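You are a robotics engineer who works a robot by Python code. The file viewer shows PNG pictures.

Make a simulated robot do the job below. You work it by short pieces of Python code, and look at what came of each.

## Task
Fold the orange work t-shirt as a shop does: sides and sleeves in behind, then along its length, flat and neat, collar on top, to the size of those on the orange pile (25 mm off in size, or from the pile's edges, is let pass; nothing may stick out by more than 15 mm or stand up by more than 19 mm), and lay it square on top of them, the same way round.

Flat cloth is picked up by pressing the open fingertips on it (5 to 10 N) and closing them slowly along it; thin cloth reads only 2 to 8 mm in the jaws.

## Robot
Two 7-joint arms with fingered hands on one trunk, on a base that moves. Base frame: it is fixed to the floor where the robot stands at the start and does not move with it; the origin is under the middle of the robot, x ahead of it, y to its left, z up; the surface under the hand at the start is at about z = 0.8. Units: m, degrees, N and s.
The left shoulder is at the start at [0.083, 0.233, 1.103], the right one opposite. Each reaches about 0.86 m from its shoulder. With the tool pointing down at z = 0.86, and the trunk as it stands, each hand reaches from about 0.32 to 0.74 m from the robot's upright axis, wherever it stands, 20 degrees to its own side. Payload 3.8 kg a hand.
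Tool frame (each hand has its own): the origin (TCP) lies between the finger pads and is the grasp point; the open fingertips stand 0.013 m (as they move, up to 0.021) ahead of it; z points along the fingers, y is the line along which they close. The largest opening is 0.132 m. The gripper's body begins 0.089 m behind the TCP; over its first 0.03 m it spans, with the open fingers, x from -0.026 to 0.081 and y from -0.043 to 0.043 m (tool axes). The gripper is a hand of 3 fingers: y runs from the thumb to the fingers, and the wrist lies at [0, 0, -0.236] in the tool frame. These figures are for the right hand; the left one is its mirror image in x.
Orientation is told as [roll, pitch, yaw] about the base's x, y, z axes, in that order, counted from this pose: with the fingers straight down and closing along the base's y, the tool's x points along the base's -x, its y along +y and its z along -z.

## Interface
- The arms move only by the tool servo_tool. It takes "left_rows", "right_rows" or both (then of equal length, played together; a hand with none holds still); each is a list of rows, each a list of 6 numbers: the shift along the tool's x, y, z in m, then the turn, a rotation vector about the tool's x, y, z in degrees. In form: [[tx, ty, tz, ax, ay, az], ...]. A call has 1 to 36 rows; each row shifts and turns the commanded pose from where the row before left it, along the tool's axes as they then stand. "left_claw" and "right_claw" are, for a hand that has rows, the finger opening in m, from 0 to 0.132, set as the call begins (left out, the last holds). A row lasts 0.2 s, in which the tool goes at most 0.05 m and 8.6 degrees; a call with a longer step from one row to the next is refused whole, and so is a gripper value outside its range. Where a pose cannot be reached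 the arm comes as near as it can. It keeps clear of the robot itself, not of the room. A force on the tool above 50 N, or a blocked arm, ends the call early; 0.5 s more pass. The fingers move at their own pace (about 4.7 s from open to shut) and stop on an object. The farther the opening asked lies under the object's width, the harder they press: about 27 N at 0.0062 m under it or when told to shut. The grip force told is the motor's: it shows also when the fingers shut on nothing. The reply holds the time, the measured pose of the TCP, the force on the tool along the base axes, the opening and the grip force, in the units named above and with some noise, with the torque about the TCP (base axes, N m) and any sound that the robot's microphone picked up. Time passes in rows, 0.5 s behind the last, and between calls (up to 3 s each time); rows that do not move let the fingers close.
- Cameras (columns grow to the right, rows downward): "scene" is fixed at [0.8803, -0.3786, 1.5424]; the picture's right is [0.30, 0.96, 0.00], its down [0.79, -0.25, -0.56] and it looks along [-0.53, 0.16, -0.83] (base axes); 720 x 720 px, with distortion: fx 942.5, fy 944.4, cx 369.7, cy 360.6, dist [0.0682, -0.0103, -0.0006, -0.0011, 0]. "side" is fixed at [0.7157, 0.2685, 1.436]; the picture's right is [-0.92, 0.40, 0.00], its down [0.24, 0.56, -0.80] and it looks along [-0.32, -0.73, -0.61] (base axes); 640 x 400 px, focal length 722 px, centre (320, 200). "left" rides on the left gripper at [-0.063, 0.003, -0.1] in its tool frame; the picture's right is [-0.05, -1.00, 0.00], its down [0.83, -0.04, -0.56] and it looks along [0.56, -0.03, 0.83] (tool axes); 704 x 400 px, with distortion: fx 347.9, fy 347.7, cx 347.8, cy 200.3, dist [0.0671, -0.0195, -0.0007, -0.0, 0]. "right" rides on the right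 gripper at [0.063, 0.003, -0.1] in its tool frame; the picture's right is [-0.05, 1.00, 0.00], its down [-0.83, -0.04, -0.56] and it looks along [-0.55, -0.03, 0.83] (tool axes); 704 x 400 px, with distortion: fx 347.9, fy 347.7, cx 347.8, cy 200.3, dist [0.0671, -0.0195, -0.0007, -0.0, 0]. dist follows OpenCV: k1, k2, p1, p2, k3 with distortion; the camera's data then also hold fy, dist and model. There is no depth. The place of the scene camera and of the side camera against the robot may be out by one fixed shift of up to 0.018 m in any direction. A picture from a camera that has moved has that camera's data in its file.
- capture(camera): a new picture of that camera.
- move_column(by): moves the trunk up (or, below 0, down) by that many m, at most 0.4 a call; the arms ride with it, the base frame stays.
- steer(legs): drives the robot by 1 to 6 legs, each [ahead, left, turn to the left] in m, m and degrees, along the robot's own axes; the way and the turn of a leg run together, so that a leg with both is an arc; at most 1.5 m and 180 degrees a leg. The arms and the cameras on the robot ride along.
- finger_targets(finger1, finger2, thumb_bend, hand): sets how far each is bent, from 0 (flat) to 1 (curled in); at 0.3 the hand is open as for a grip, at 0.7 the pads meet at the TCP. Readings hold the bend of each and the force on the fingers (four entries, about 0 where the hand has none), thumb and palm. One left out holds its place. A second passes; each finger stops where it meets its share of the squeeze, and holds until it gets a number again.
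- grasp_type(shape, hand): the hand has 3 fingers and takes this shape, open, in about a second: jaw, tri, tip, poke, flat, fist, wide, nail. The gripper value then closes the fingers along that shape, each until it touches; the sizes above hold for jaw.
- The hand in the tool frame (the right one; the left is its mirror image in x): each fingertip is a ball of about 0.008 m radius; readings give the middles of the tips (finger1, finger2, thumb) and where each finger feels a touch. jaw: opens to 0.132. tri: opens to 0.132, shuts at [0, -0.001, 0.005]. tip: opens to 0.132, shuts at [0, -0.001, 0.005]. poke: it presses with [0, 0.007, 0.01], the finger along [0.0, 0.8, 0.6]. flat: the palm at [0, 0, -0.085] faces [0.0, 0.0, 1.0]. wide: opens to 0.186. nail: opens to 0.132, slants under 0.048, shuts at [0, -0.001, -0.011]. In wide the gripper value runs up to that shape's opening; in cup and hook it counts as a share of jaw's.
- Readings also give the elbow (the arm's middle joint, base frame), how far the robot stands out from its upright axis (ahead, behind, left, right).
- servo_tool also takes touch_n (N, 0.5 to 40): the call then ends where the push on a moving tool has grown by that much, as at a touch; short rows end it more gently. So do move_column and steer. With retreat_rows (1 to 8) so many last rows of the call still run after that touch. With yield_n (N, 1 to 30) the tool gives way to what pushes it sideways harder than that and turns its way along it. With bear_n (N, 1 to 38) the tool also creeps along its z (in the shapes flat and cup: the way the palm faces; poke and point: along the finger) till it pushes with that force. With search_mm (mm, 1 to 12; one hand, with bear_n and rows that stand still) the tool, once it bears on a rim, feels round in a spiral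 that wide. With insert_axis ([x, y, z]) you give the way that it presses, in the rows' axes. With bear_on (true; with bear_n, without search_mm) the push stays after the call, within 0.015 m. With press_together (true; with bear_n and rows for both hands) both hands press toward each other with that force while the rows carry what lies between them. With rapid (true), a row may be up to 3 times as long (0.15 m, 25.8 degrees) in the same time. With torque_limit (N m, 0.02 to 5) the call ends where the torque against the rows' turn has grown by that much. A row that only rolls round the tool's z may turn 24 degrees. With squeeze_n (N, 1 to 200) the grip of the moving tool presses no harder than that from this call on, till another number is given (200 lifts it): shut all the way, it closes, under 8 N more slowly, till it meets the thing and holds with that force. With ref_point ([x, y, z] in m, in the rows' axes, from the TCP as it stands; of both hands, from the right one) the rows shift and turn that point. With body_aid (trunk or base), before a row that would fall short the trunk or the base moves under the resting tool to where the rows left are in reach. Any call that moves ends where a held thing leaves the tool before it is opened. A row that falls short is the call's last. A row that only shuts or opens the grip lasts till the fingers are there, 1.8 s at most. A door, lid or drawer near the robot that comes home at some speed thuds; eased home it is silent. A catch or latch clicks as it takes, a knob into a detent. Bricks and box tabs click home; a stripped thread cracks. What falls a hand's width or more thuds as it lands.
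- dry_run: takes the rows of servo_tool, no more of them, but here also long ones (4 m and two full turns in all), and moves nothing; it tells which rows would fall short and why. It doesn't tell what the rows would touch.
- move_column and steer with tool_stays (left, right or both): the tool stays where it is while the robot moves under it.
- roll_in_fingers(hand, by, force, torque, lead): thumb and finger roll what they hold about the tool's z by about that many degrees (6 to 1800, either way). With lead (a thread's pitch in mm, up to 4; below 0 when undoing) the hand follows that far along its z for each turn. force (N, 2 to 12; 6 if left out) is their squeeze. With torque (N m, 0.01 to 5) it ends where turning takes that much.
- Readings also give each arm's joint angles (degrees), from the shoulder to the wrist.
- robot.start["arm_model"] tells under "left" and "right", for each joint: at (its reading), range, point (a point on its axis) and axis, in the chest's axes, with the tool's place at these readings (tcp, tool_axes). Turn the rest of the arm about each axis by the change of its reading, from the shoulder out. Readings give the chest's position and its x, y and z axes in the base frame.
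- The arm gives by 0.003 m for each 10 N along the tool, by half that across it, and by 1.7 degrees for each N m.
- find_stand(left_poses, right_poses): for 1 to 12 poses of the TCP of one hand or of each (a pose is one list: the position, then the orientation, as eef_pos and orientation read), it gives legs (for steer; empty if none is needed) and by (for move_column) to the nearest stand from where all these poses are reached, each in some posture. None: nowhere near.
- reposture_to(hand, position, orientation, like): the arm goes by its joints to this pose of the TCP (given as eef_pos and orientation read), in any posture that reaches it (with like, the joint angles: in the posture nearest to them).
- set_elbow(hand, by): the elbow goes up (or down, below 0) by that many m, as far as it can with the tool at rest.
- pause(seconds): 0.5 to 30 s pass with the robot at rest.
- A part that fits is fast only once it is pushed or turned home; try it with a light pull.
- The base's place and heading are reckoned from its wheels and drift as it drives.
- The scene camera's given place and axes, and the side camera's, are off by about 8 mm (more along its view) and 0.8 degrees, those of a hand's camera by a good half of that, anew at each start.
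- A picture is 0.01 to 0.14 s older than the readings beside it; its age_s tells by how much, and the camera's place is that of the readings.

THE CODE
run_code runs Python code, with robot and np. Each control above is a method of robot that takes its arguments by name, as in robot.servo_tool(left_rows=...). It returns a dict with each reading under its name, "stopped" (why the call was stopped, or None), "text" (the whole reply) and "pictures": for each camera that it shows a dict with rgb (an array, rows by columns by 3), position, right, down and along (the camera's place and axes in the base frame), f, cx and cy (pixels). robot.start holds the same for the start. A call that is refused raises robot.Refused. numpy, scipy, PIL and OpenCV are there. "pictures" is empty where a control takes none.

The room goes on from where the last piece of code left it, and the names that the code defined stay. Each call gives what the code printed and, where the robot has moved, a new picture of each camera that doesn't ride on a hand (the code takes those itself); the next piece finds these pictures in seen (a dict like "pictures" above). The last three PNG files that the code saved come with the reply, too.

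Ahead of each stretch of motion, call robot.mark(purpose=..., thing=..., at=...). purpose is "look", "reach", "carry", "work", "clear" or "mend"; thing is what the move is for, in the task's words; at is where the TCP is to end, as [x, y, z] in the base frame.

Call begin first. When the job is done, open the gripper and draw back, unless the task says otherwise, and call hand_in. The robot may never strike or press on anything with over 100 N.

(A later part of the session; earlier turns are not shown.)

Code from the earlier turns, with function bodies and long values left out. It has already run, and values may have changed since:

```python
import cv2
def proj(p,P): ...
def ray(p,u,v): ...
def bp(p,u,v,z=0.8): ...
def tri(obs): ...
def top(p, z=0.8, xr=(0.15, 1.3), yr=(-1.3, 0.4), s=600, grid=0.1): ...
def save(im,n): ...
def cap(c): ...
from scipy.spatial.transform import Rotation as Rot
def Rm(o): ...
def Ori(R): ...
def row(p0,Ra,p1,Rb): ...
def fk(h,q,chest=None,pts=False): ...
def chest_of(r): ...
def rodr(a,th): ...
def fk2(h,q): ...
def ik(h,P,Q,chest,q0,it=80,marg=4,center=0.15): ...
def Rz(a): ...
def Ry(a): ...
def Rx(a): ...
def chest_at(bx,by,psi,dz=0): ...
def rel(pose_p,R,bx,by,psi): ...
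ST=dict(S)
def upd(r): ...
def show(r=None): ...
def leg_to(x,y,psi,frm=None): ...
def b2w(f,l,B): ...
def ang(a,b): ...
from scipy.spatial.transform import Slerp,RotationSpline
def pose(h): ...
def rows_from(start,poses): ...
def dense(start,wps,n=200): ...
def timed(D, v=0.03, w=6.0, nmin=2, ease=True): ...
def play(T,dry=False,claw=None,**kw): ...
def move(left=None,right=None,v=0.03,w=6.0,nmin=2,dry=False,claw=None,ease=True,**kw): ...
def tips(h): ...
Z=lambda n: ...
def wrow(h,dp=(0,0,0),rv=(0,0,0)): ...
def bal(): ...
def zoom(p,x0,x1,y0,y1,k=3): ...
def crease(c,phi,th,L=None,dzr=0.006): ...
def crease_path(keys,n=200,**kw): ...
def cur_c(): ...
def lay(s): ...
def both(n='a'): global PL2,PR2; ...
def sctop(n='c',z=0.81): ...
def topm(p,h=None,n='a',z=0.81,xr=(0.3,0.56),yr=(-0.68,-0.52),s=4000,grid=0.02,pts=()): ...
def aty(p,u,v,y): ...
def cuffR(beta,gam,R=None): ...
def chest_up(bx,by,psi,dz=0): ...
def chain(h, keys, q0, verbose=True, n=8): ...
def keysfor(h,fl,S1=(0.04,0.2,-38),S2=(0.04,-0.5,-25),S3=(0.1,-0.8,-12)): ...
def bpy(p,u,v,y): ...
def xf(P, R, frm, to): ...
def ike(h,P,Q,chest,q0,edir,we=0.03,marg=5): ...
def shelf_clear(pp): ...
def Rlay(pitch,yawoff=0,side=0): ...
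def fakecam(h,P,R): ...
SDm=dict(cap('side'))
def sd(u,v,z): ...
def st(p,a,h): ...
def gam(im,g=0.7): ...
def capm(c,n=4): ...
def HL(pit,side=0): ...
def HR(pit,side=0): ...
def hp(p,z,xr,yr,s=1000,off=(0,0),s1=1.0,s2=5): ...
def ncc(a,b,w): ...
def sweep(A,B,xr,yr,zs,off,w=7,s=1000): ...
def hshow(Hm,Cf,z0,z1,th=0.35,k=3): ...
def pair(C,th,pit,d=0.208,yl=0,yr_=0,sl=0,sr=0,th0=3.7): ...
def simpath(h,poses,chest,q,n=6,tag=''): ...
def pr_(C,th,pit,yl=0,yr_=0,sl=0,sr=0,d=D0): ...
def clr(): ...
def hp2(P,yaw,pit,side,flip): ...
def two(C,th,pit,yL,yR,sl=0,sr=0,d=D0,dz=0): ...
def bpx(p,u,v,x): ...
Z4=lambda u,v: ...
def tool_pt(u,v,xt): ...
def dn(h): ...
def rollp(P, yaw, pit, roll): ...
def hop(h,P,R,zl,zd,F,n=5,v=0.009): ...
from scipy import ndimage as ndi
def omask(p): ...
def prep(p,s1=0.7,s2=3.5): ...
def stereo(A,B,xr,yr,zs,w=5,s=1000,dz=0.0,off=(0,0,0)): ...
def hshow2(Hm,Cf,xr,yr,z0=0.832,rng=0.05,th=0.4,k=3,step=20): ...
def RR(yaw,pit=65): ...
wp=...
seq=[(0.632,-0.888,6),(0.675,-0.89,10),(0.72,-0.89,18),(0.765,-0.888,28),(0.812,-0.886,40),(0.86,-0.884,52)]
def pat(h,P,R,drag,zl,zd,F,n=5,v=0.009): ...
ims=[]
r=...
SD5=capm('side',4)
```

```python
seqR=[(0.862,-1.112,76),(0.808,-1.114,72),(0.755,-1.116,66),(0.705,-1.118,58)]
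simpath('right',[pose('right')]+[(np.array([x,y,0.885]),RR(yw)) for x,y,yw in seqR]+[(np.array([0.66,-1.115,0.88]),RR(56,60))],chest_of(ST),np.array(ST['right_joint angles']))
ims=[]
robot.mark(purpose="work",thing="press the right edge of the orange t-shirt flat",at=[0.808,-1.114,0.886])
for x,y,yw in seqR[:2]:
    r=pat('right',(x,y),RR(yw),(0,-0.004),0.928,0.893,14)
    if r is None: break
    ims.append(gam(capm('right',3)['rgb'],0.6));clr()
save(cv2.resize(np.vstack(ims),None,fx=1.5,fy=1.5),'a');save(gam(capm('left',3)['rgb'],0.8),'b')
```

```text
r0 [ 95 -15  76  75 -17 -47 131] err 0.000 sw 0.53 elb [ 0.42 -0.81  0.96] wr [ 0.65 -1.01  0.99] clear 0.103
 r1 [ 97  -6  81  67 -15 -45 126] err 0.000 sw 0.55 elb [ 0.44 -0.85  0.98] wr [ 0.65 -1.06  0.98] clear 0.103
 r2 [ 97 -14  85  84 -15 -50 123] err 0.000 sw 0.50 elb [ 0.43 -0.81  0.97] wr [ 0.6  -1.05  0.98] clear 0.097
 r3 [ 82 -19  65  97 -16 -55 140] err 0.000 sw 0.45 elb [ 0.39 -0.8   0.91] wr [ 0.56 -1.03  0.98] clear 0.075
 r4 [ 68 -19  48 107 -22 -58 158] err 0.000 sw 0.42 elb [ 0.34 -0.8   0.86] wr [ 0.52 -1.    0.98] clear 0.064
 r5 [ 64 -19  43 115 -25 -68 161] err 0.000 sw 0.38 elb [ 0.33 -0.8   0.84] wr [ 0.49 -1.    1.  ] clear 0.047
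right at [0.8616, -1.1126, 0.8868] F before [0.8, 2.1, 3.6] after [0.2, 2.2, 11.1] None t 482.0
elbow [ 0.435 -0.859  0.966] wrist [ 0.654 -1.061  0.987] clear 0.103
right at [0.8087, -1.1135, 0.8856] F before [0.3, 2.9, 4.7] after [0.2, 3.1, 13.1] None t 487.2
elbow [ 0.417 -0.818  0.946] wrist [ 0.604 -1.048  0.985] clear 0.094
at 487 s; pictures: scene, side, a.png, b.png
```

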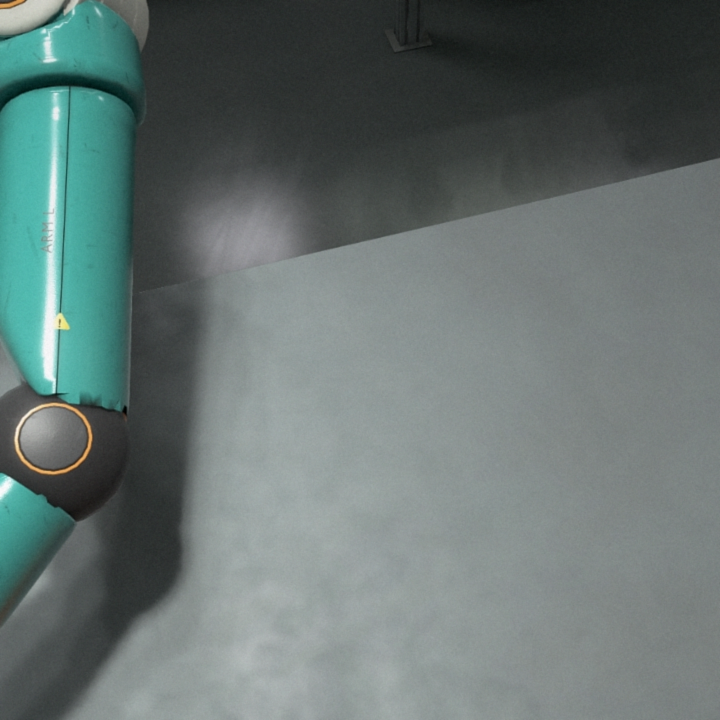

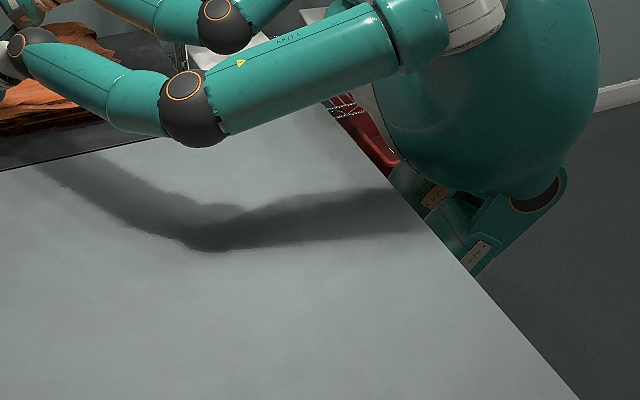

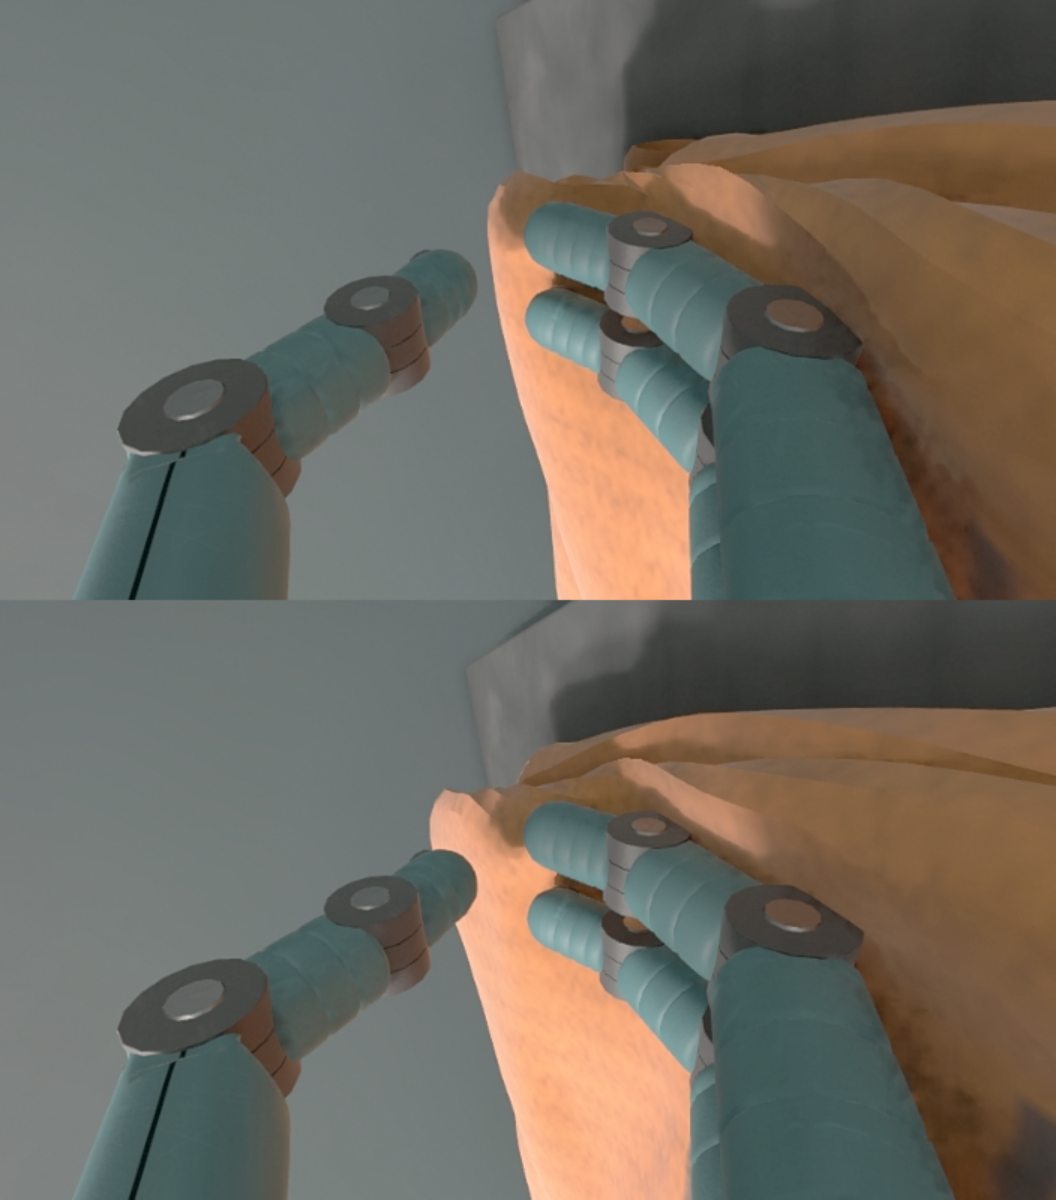

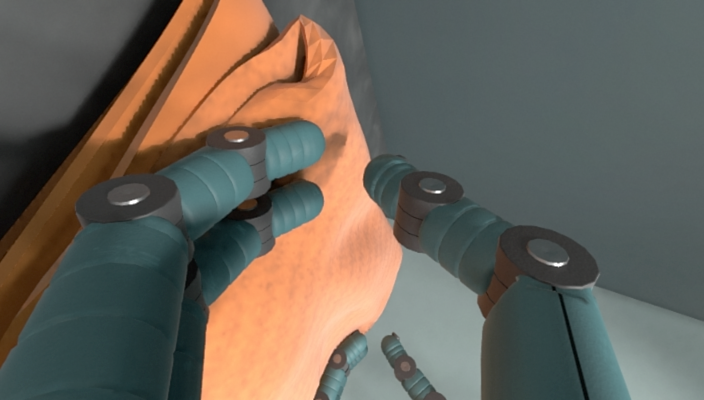

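```python
B8=capm('right',5);print(B8['position'])
im=topm(B8,'right','a',z=0.853,xr=(0.72,0.96),yr=(-1.19,-1.05),s=4500,grid=0.02);save(gam(im,0.55),'a')
save(cv2.resize(gam(B8['rgb'],0.55),None,fx=2,fy=2,interpolation=cv2.INTER_CUBIC),'b')
```

```text
[ 0.701 -1.145  0.924]
at 487 s; pictures: a.png, b.png
```

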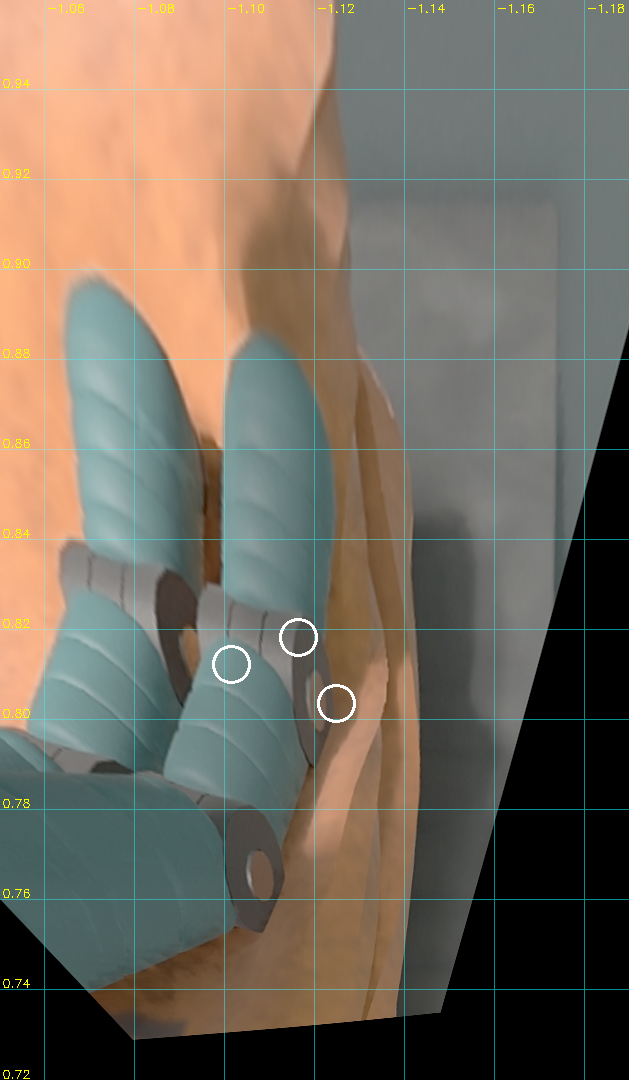

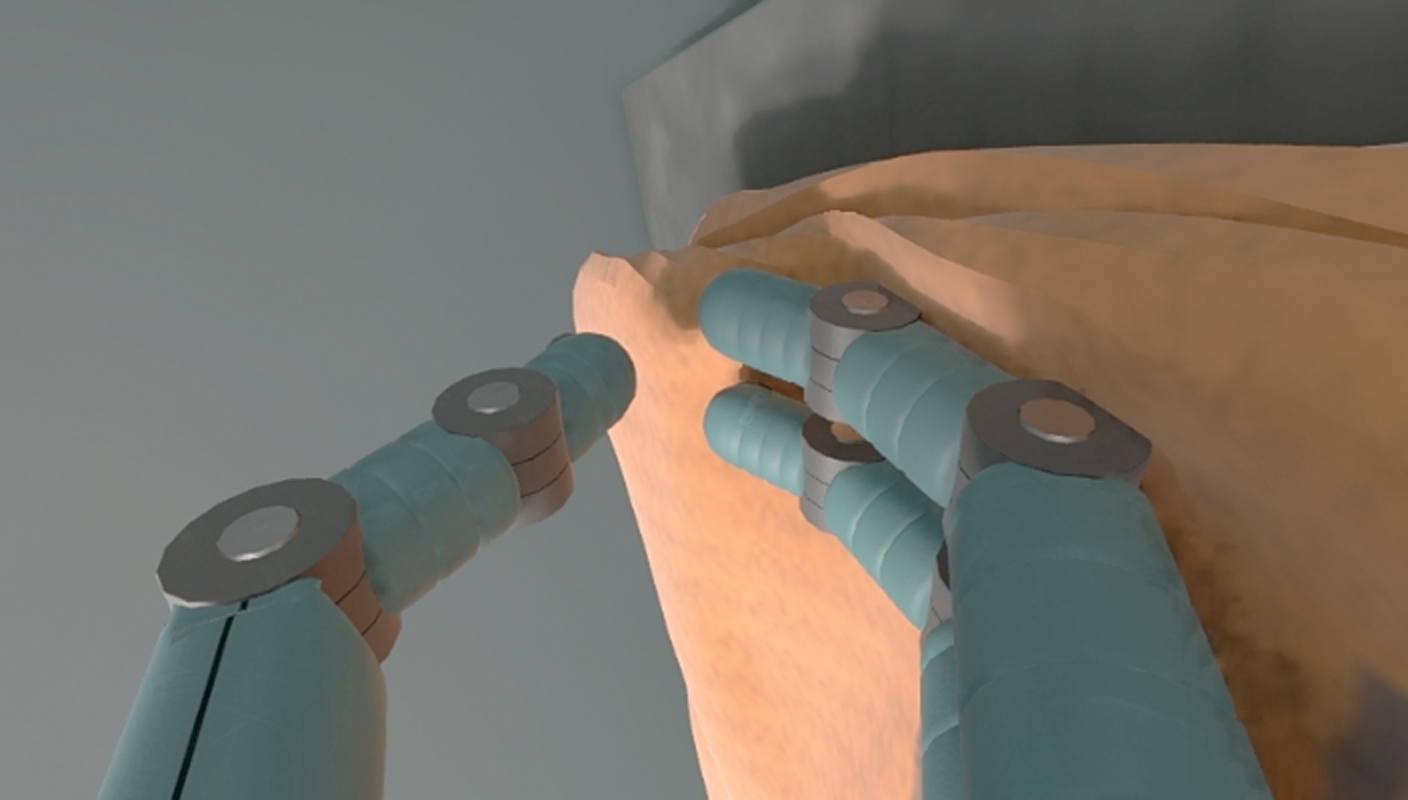

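```python
ims=[]
robot.mark(purpose="work",thing="press the right edge of the orange t-shirt flat",at=[0.705,-1.114,0.884])
for x,y,yw in [(0.755,-1.114,66),(0.703,-1.114,59)]:
    r=pat('right',(x,y),RR(yw),(0,0),0.924,0.891,14)
    if r is None: break
    B8=capm('right',3);ims.append(gam(B8['rgb'],0.6));clr();print(np.round(ST['right_joint angles']))
save(cv2.resize(np.vstack(ims),None,fx=1.5,fy=1.5),'a');save(gam(capm('left',3)['rgb'],0.8),'b')
im=topm(B8,'right','c',z=0.85,xr=(0.60,0.86),yr=(-1.19,-1.03),s=4000,grid=0.02);save(gam(im,0.55),'c')
```

```text
right at [0.7541, -1.1151, 0.8848] F before [0.4, 1.4, 6.6] after [0.9, 1.8, 14.2] None t 492.2
elbow [ 0.399 -0.779  0.937] wrist [ 0.559 -1.027  0.985] clear 0.079
[ 90. -21.  77.  98. -17. -52. 130.]
right at [0.7037, -1.1133, 0.883] F before [0.0, 1.8, 5.1] after [-0.5, 2.5, 14.0] None t 497.2
elbow [ 0.352 -0.78   0.877] wrist [ 0.519 -1.005  0.982] clear 0.061
[ 73. -23.  56. 108. -20. -56. 150.]
at 497 s; pictures: scene, side, a.png, b.png, c.png
```

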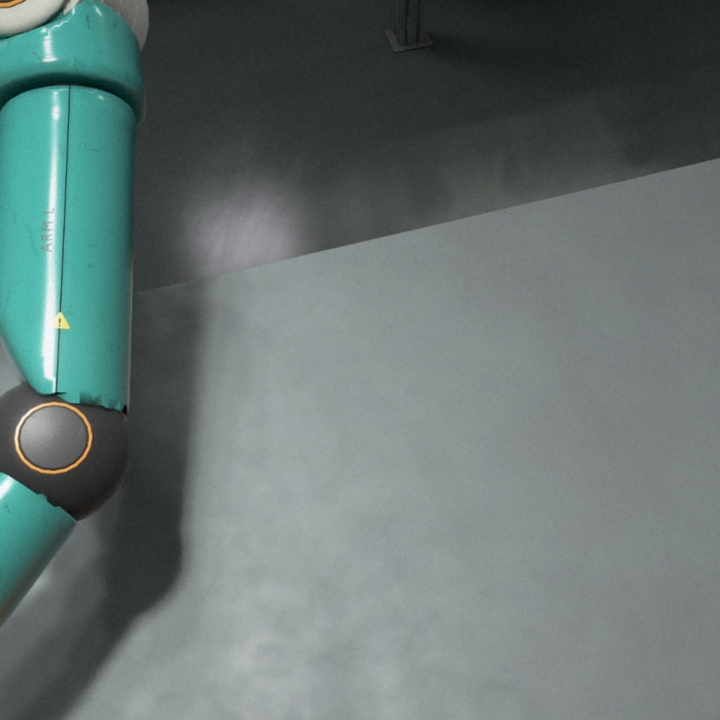

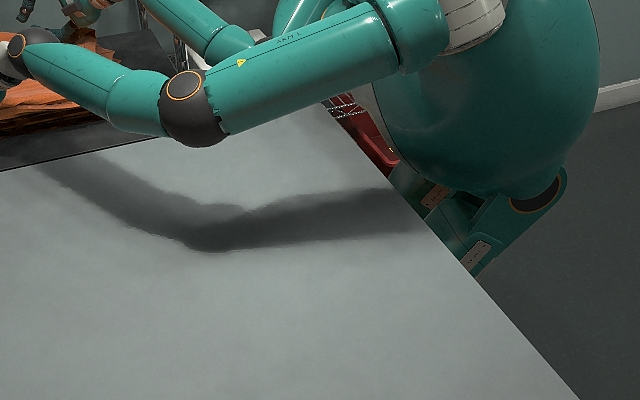

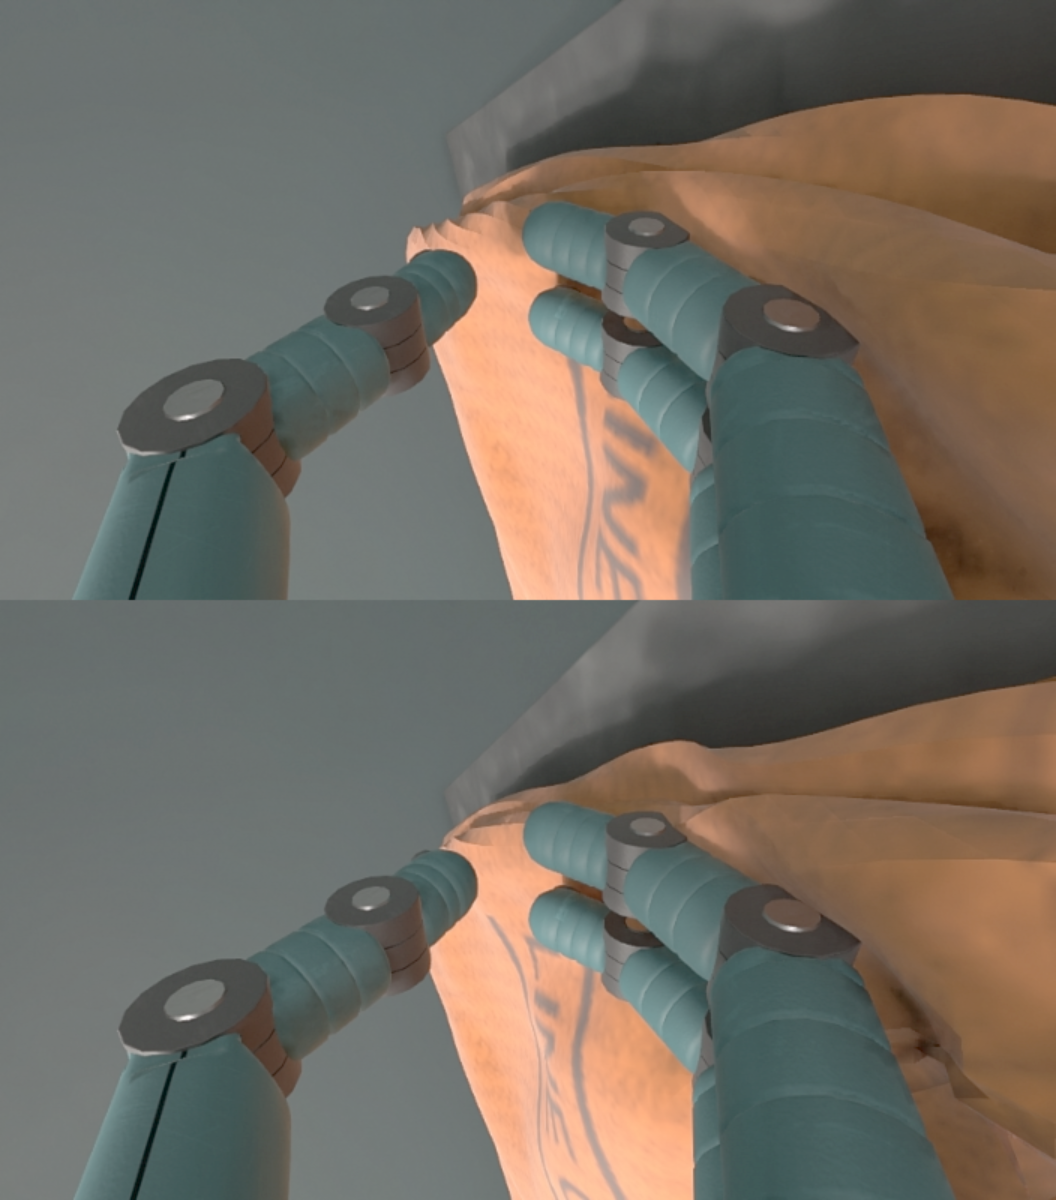

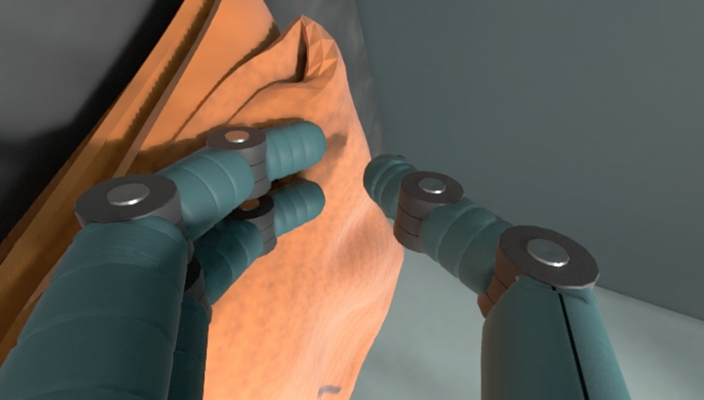

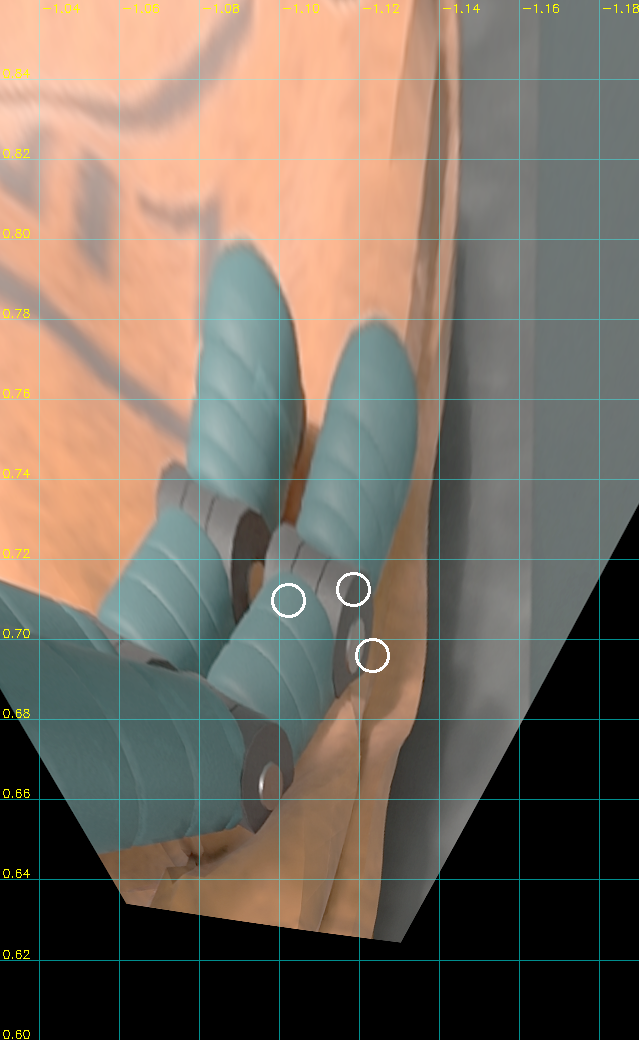

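```python
ch=chest_of(ST)
wpL=[hp2([0.868,-0.884,0.912],54,62,0,False),hp2([0.845,-0.875,0.95],72,45,0,False),hp2([0.795,-0.86,0.972],90,25,0,False)]
wpR=[(np.array([0.708,-1.114,0.922]),RR(60)),(np.array([0.77,-1.115,0.945]),RR(73)),(np.array([0.835,-1.115,0.95]),RR(86))]
simpath('left',[pose('left')]+wpL,ch,np.array(ST['left_joint angles']));simpath('right',[pose('right')]+wpR,ch,np.array(ST['right_joint angles']))
r=move(left=wpL,right=wpR,v=0.02,w=5,dry=True)
if 'every row' in r['text']:
    robot.mark(purpose="look",thing="height and edges of the orange t-shirt on the pile",at=[0.795,-0.86,0.972])
    r=move(left=wpL[:1],right=wpR[:1],v=0.015,w=5)
    r=move(left=wpL[1:],right=wpR[1:],v=0.014,w=4.2,claw={'left':0.09});clr()
    A2=capm('left',6);B9=capm('right',6)
    save(cv2.resize(gam(A2['rgb'],0.9),None,fx=2,fy=2,interpolation=cv2.INTER_CUBIC),'a')
    save(cv2.resize(gam(B9['rgb'],0.55),None,fx=2,fy=2,interpolation=cv2.INTER_CUBIC),'b')
    im=topm(B9,None,'c',z=0.85,xr=(0.74,0.96),yr=(-1.19,-1.03),s=4500,grid=0.02);save(gam(im,0.55),'c');print(B9['position'])
```

```text
l0 [  92   24  -58   59 -155   35   47] err 0.000 sw 0.57 elb [ 0.55 -0.5   0.99] wr [ 0.7  -0.75  0.97] clear 0.375
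 l1 [ 100   28  -67   62 -148   41   54] err 0.000 sw 0.56 elb [ 0.56 -0.5   1.03] wr [ 0.7  -0.76  1.02] clear 0.363
 l2 [ 117   21  -76   51 -125   63   59] err 0.000 sw 0.58 elb [ 0.55 -0.56  1.11] wr [ 0.69 -0.82  1.12] clear 0.307
 l3 [ 127    6  -76   19 -104   81   54] err 0.000 sw 0.62 elb [ 0.5  -0.64  1.15] wr [ 0.7  -0.86  1.19] clear 0.288
 r0 [ 67 -19  48 108 -20 -58 157] err 0.000 sw 0.41 elb [ 0.34 -0.8   0.86] wr [ 0.52 -1.    0.98] clear 0.061
 r1 [ 74 -19  51 109 -23 -63 154] err 0.000 sw 0.41 elb [ 0.36 -0.8   0.88] wr [ 0.52 -1.01  1.02] clear 0.061
 r2 [ 82 -10  56  96 -11 -67 143] err 0.000 sw 0.46 elb [ 0.4  -0.84  0.91] wr [ 0.57 -1.05  1.04] clear 0.061
 r3 [ 90   0  63  75  -3 -67 131] err 0.000 sw 0.53 elb [ 0.43 -0.89  0.96] wr [ 0.62 -1.1   1.05] clear 0.064
15 rows: every row is in reach []
t 499.3 stopped None base [0.1194, -0.6505, -13.4] chest [0.1517, -0.6536, 1.0928] 24.8
  left [0.8695, -0.883, 0.9024] [-61.5, -0.2, 54.3] F [-0.2, -0.9, -0.5] w 0.0126 g 0.1 q [  95.   24.  -55.   62. -153.   44.   46.]
  right [0.7089, -1.1146, 0.9134] [-65.3, 0.2, 59.8] F [0.9, 1.5, 1.3] w 0.0126 g 0.1 q [ 76. -22.  56. 109. -22. -60. 150.]
t 503.3 stopped None base [0.1194, -0.6505, -13.4] chest [0.1517, -0.6536, 1.0928] 24.8
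  left [0.7942, -0.8601, 0.9708] [-25.3, 0.1, 90.0] F [0.3, 0.1, 0.0] w 0.0877 g 0.1 q [ 121.    6.  -47.   26. -135.   88.   54.]
  right [0.8353, -1.1156, 0.949] [-64.7, -0.2, 85.8] F [0.4, 2.0, 1.5] w 0.0126 g 0.0 q [ 87.   2.  57.  76.   0. -67. 136.]
elbow [ 0.427 -0.902  0.941] wrist [ 0.622 -1.101  1.05 ] clear 0.058
[ 0.739 -1.172  0.988]
at 503 s; pictures: scene, side, a.png, b.png, c.png
```

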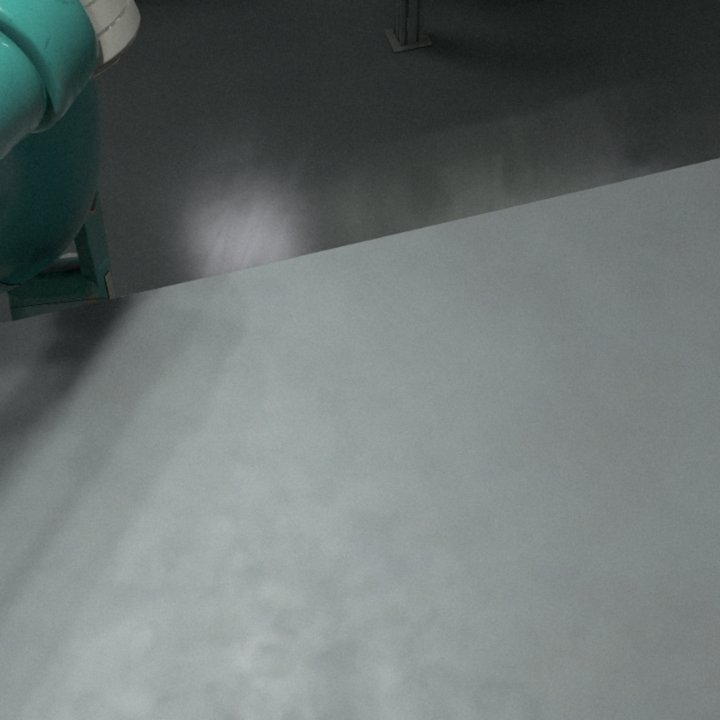

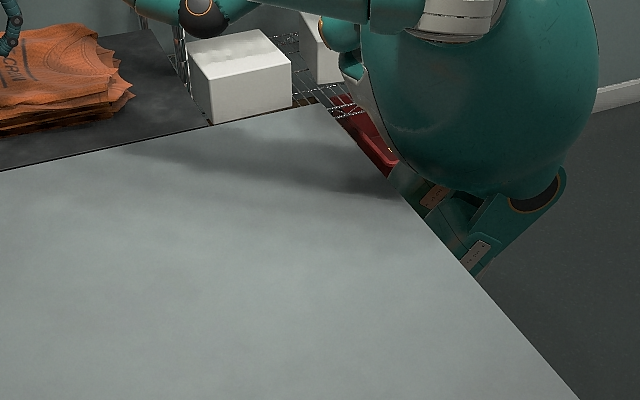

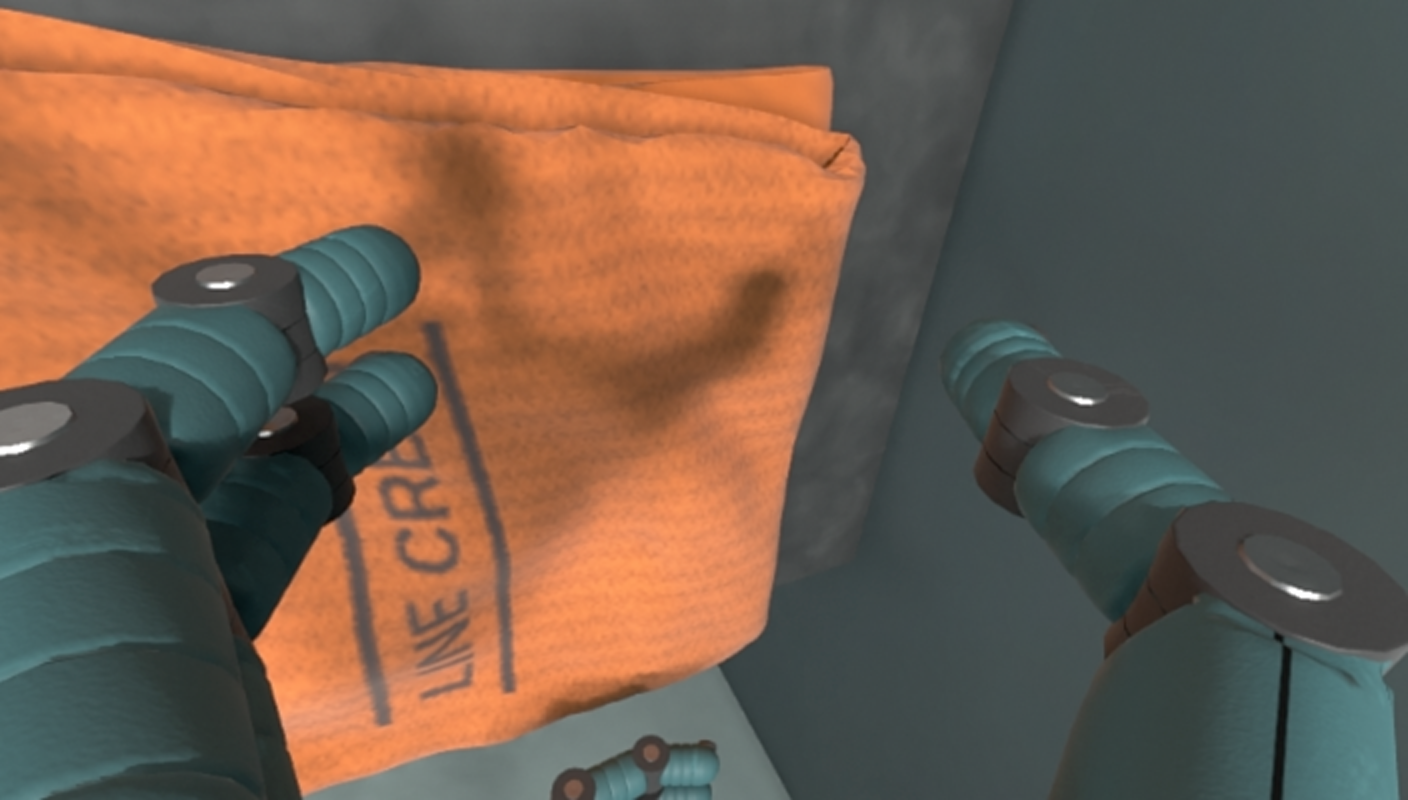

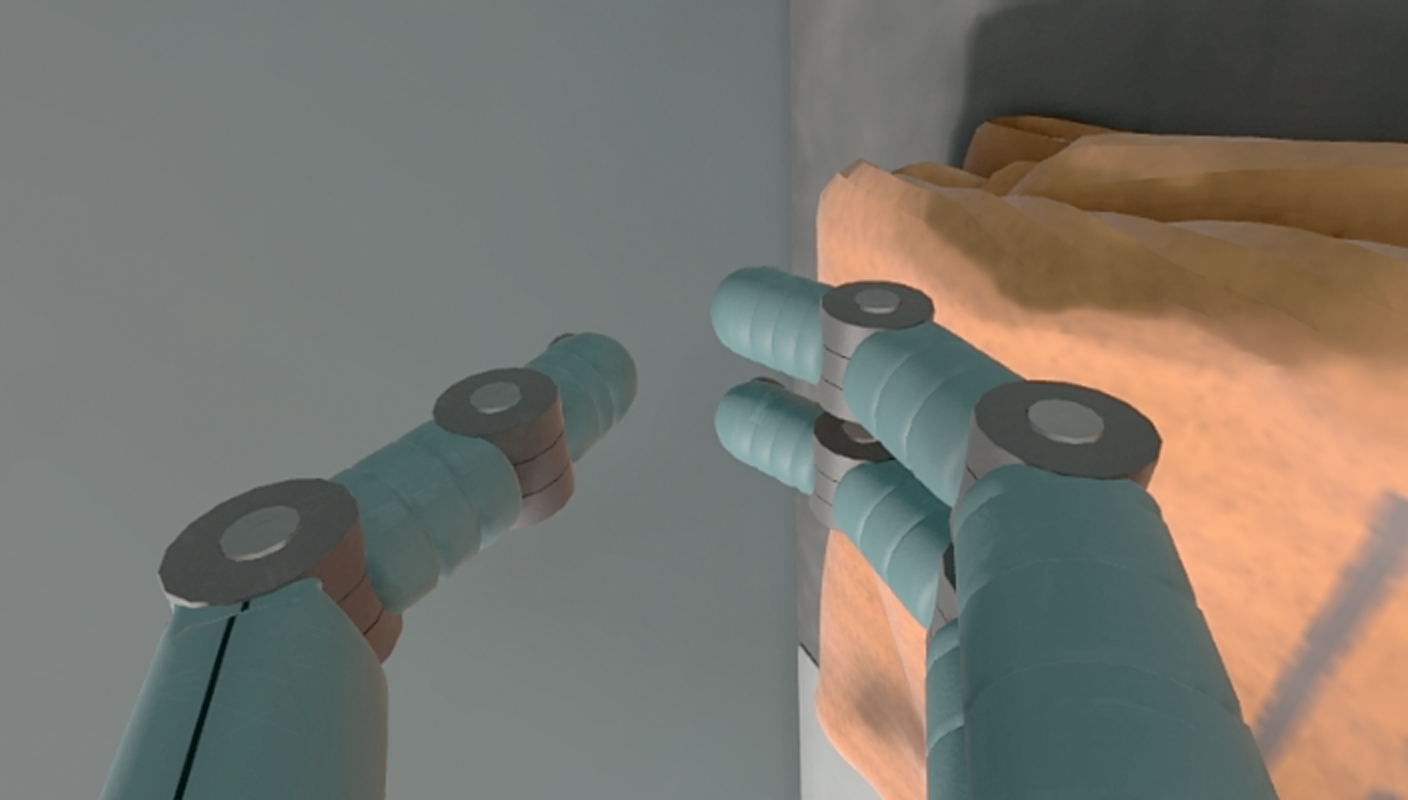

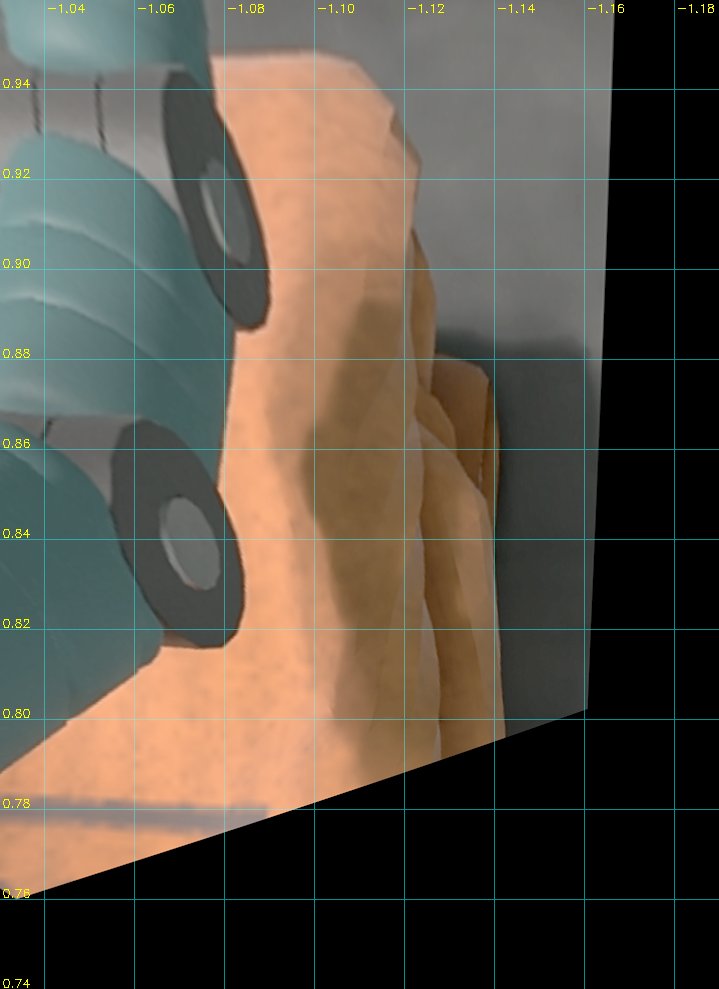

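```python
robot.mark(purpose="look",thing="height and edges of the orange t-shirt on the pile",at=[0.715,-0.85,0.99])
r=move(left=[hp2([0.715,-0.845,0.99],90,14,0,False)],v=0.015,w=3)
A1=capm('left',6);SD4=capm('side',6)
def locate(A,B,pa,pb): return tri([(A,pa[0]/2,pa[1]/2),(B,pb[0]/2,pb[1]/2)])
def omask(p):
    im=p['rgb'].astype(float);m=(im[...,0]>1.45*im[...,1])&(im[...,0]>60)
    m=ndi.binary_opening(m,iterations=1);m=ndi.binary_closing(m,iterations=6)
    teal=ndi.binary_dilation(ndi.binary_opening((im[...,1]>im[...,0]*1.25),iterations=2),iterations=2)
    m=ndi.binary_fill_holes(m)&~teal
    lab,n=ndi.label(m);m=lab==(np.argmax(np.bincount(lab.ravel())[1:])+1)
    return ndi.binary_erosion(m,iterations=2)
xr=(0.62,0.94);yr=(-1.15,-0.80)
Hm,Cf=stereo(A1,A2,xr,yr,np.arange(0.825,0.895,0.001));save(hshow2(Hm,Cf,xr,yr),'a')
save(cv2.resize(gam(A1['rgb'],0.9),None,fx=2,fy=2,interpolation=cv2.INTER_CUBIC),'b')
topm(A1,None,'c',z=0.845,xr=(0.52,0.98),yr=(-1.18,-0.78),s=2200,grid=0.02)
```

```text
t 505.2 stopped None base [0.1194, -0.6505, -13.4] chest [0.1516, -0.6536, 1.0929] 24.8
  left [0.7152, -0.8453, 0.9908] [-14.0, -0.1, 90.0] F [0.4, -0.1, -0.5] w 0.0877 g 0.0 q [ 116.   13.  -42.   49. -127.  108.   64.]
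  right [0.8353, -1.1156, 0.9489] [-64.7, -0.2, 85.8] F [0.5, 1.8, 1.4] w 0.0126 g 0.0 q [ 87.   2.  57.  76.   0. -67. 136.]
at 505 s; pictures: scene, side, a.png, b.png, c.png
```

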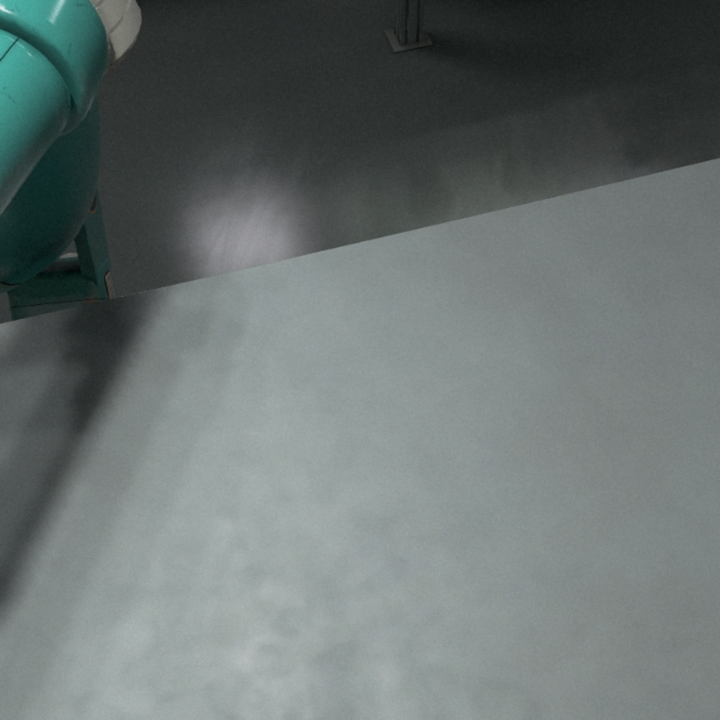

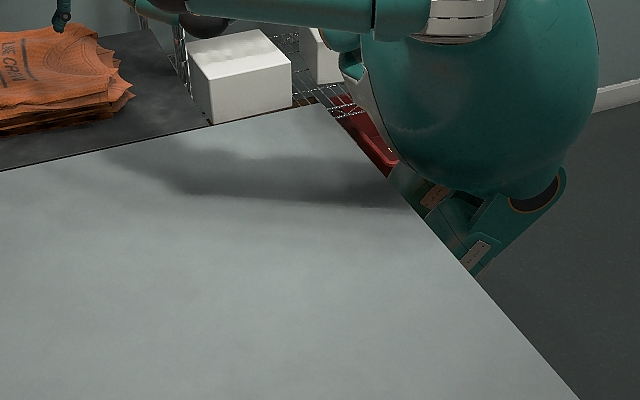

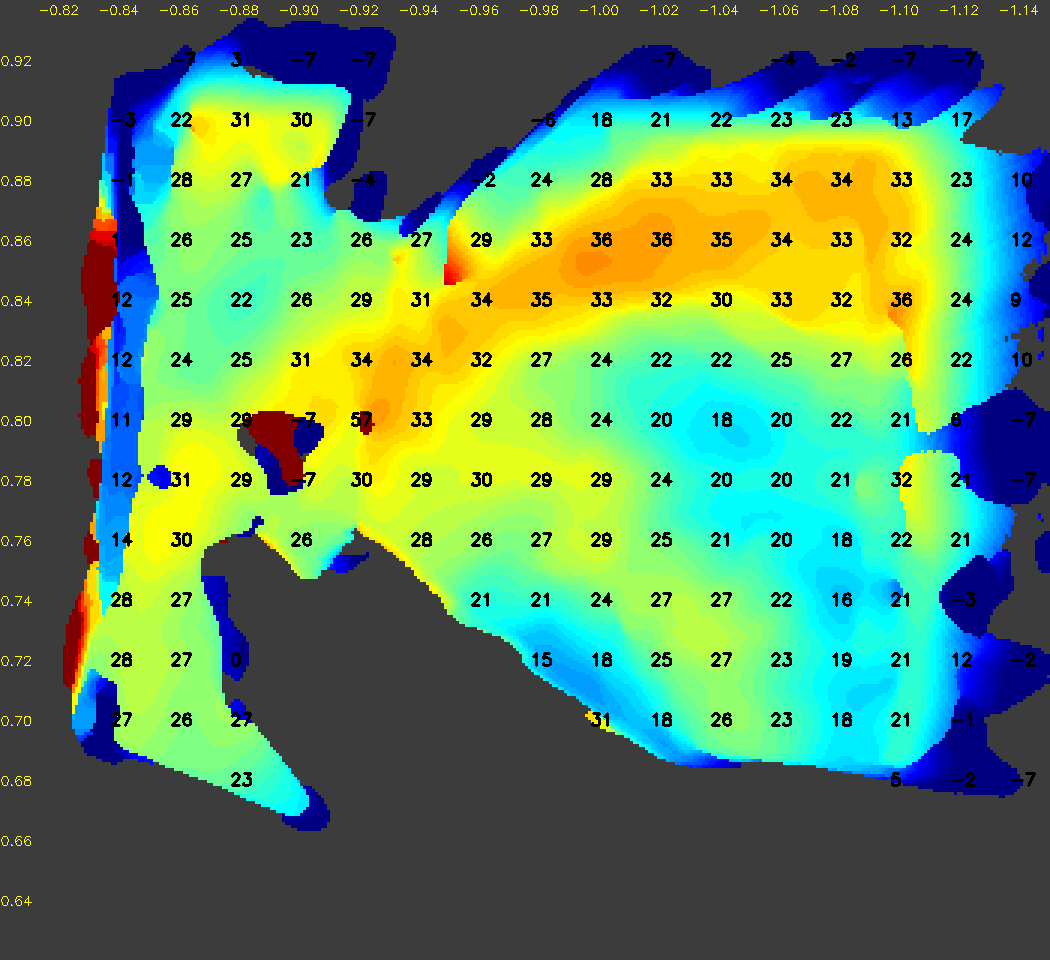

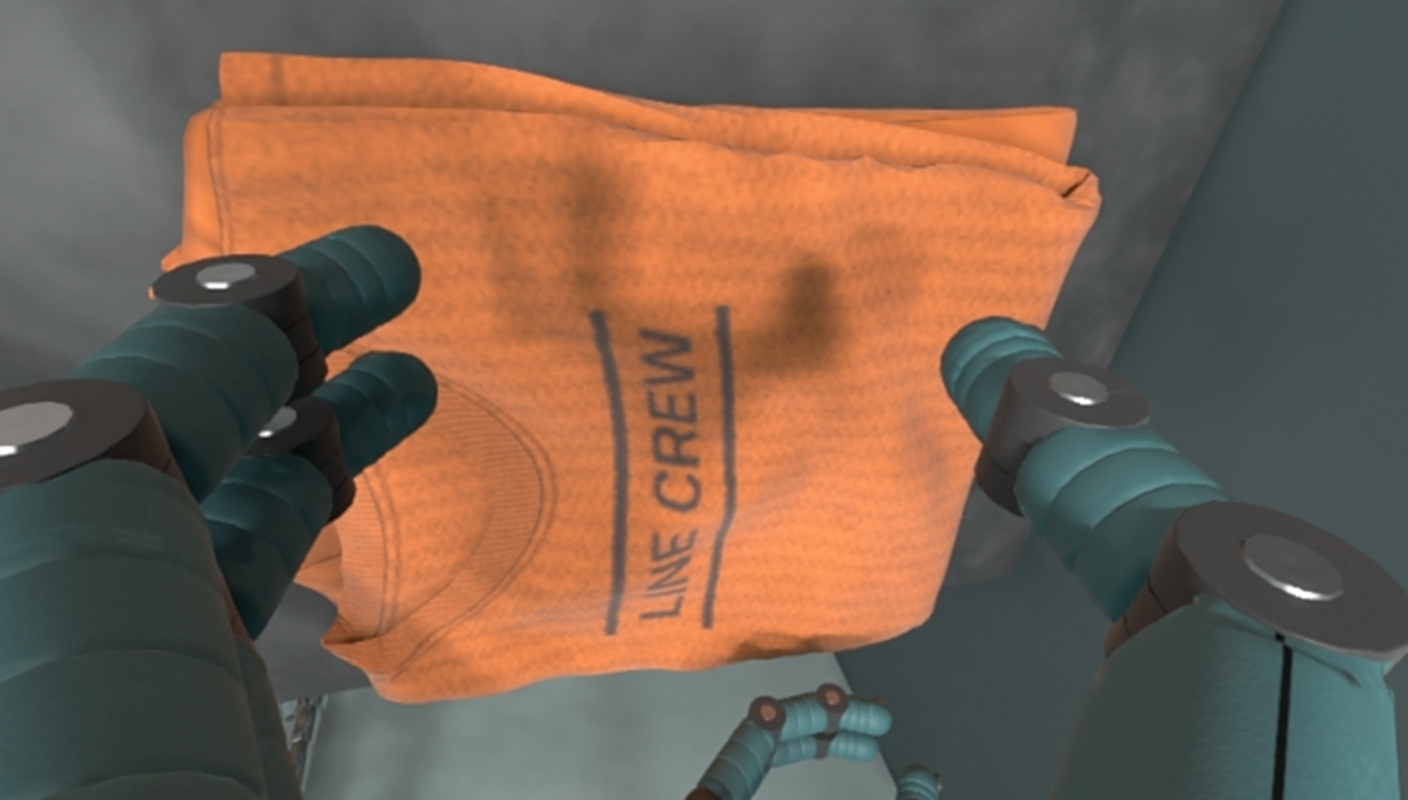

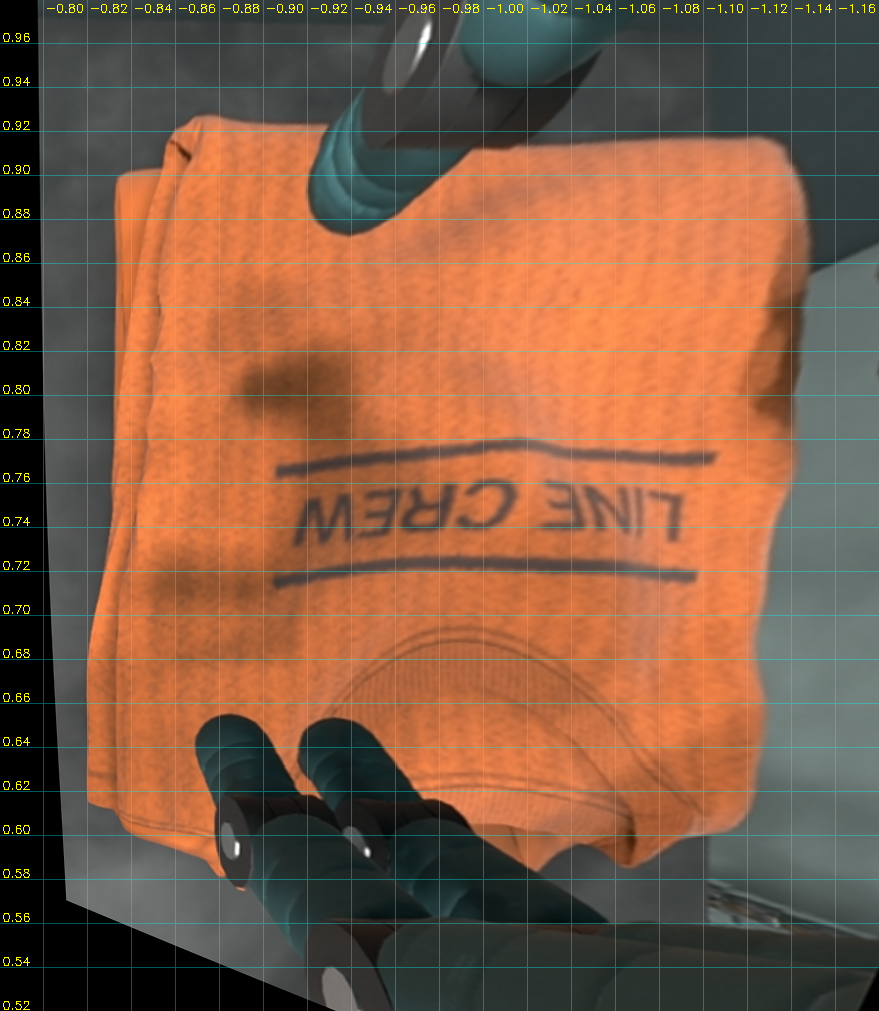

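```python
save(gam(zoom(SD4,0,160,5,145,8),0.7),'a')
save(gam(zoom(A1,130,300,230,380,7),0.8),'b')
for nm,a,b in [('pile corner',(1075,108),(829,67)),('fold corner',(1090,168),(851,135)),('bar2 +y',(722,307),(432,323)),('bar2 -y',(707,628),(509,692)),('bar1 -y',(611,634),(383,724))]:
    X,e=locate(A1,A2,a,b);print(nm,np.round(X,3),np.round(e[0],4))
print('side silhouettes', [np.round(bpy(SD4,u/8,5+v/8,-1.085),3).tolist() for u,v in [(640,140),(400,160),(200,210)]],[np.round(bpy(SDm,u/6,v/6,-1.115),3).tolist() for u,v in [(510,210),(300,243),(150,270)]])
```

```text
pile corner [ 0.914 -0.837  0.828] 0.0003
fold corner [ 0.916 -0.856  0.845] 0.0005
bar2 +y [ 0.762 -0.901  0.856] 0.0001
bar2 -y [ 0.768 -1.091  0.856] 0.0002
bar1 -y [ 0.717 -1.085  0.854] 0.0003
side silhouettes [[0.615, -1.085, 0.879], [0.668, -1.085, 0.883], [0.714, -1.085, 0.879]] [[0.608, -1.115, 0.84], [0.674, -1.115, 0.841], [0.72, -1.115, 0.84]]
at 505 s; pictures: a.png, b.png
```

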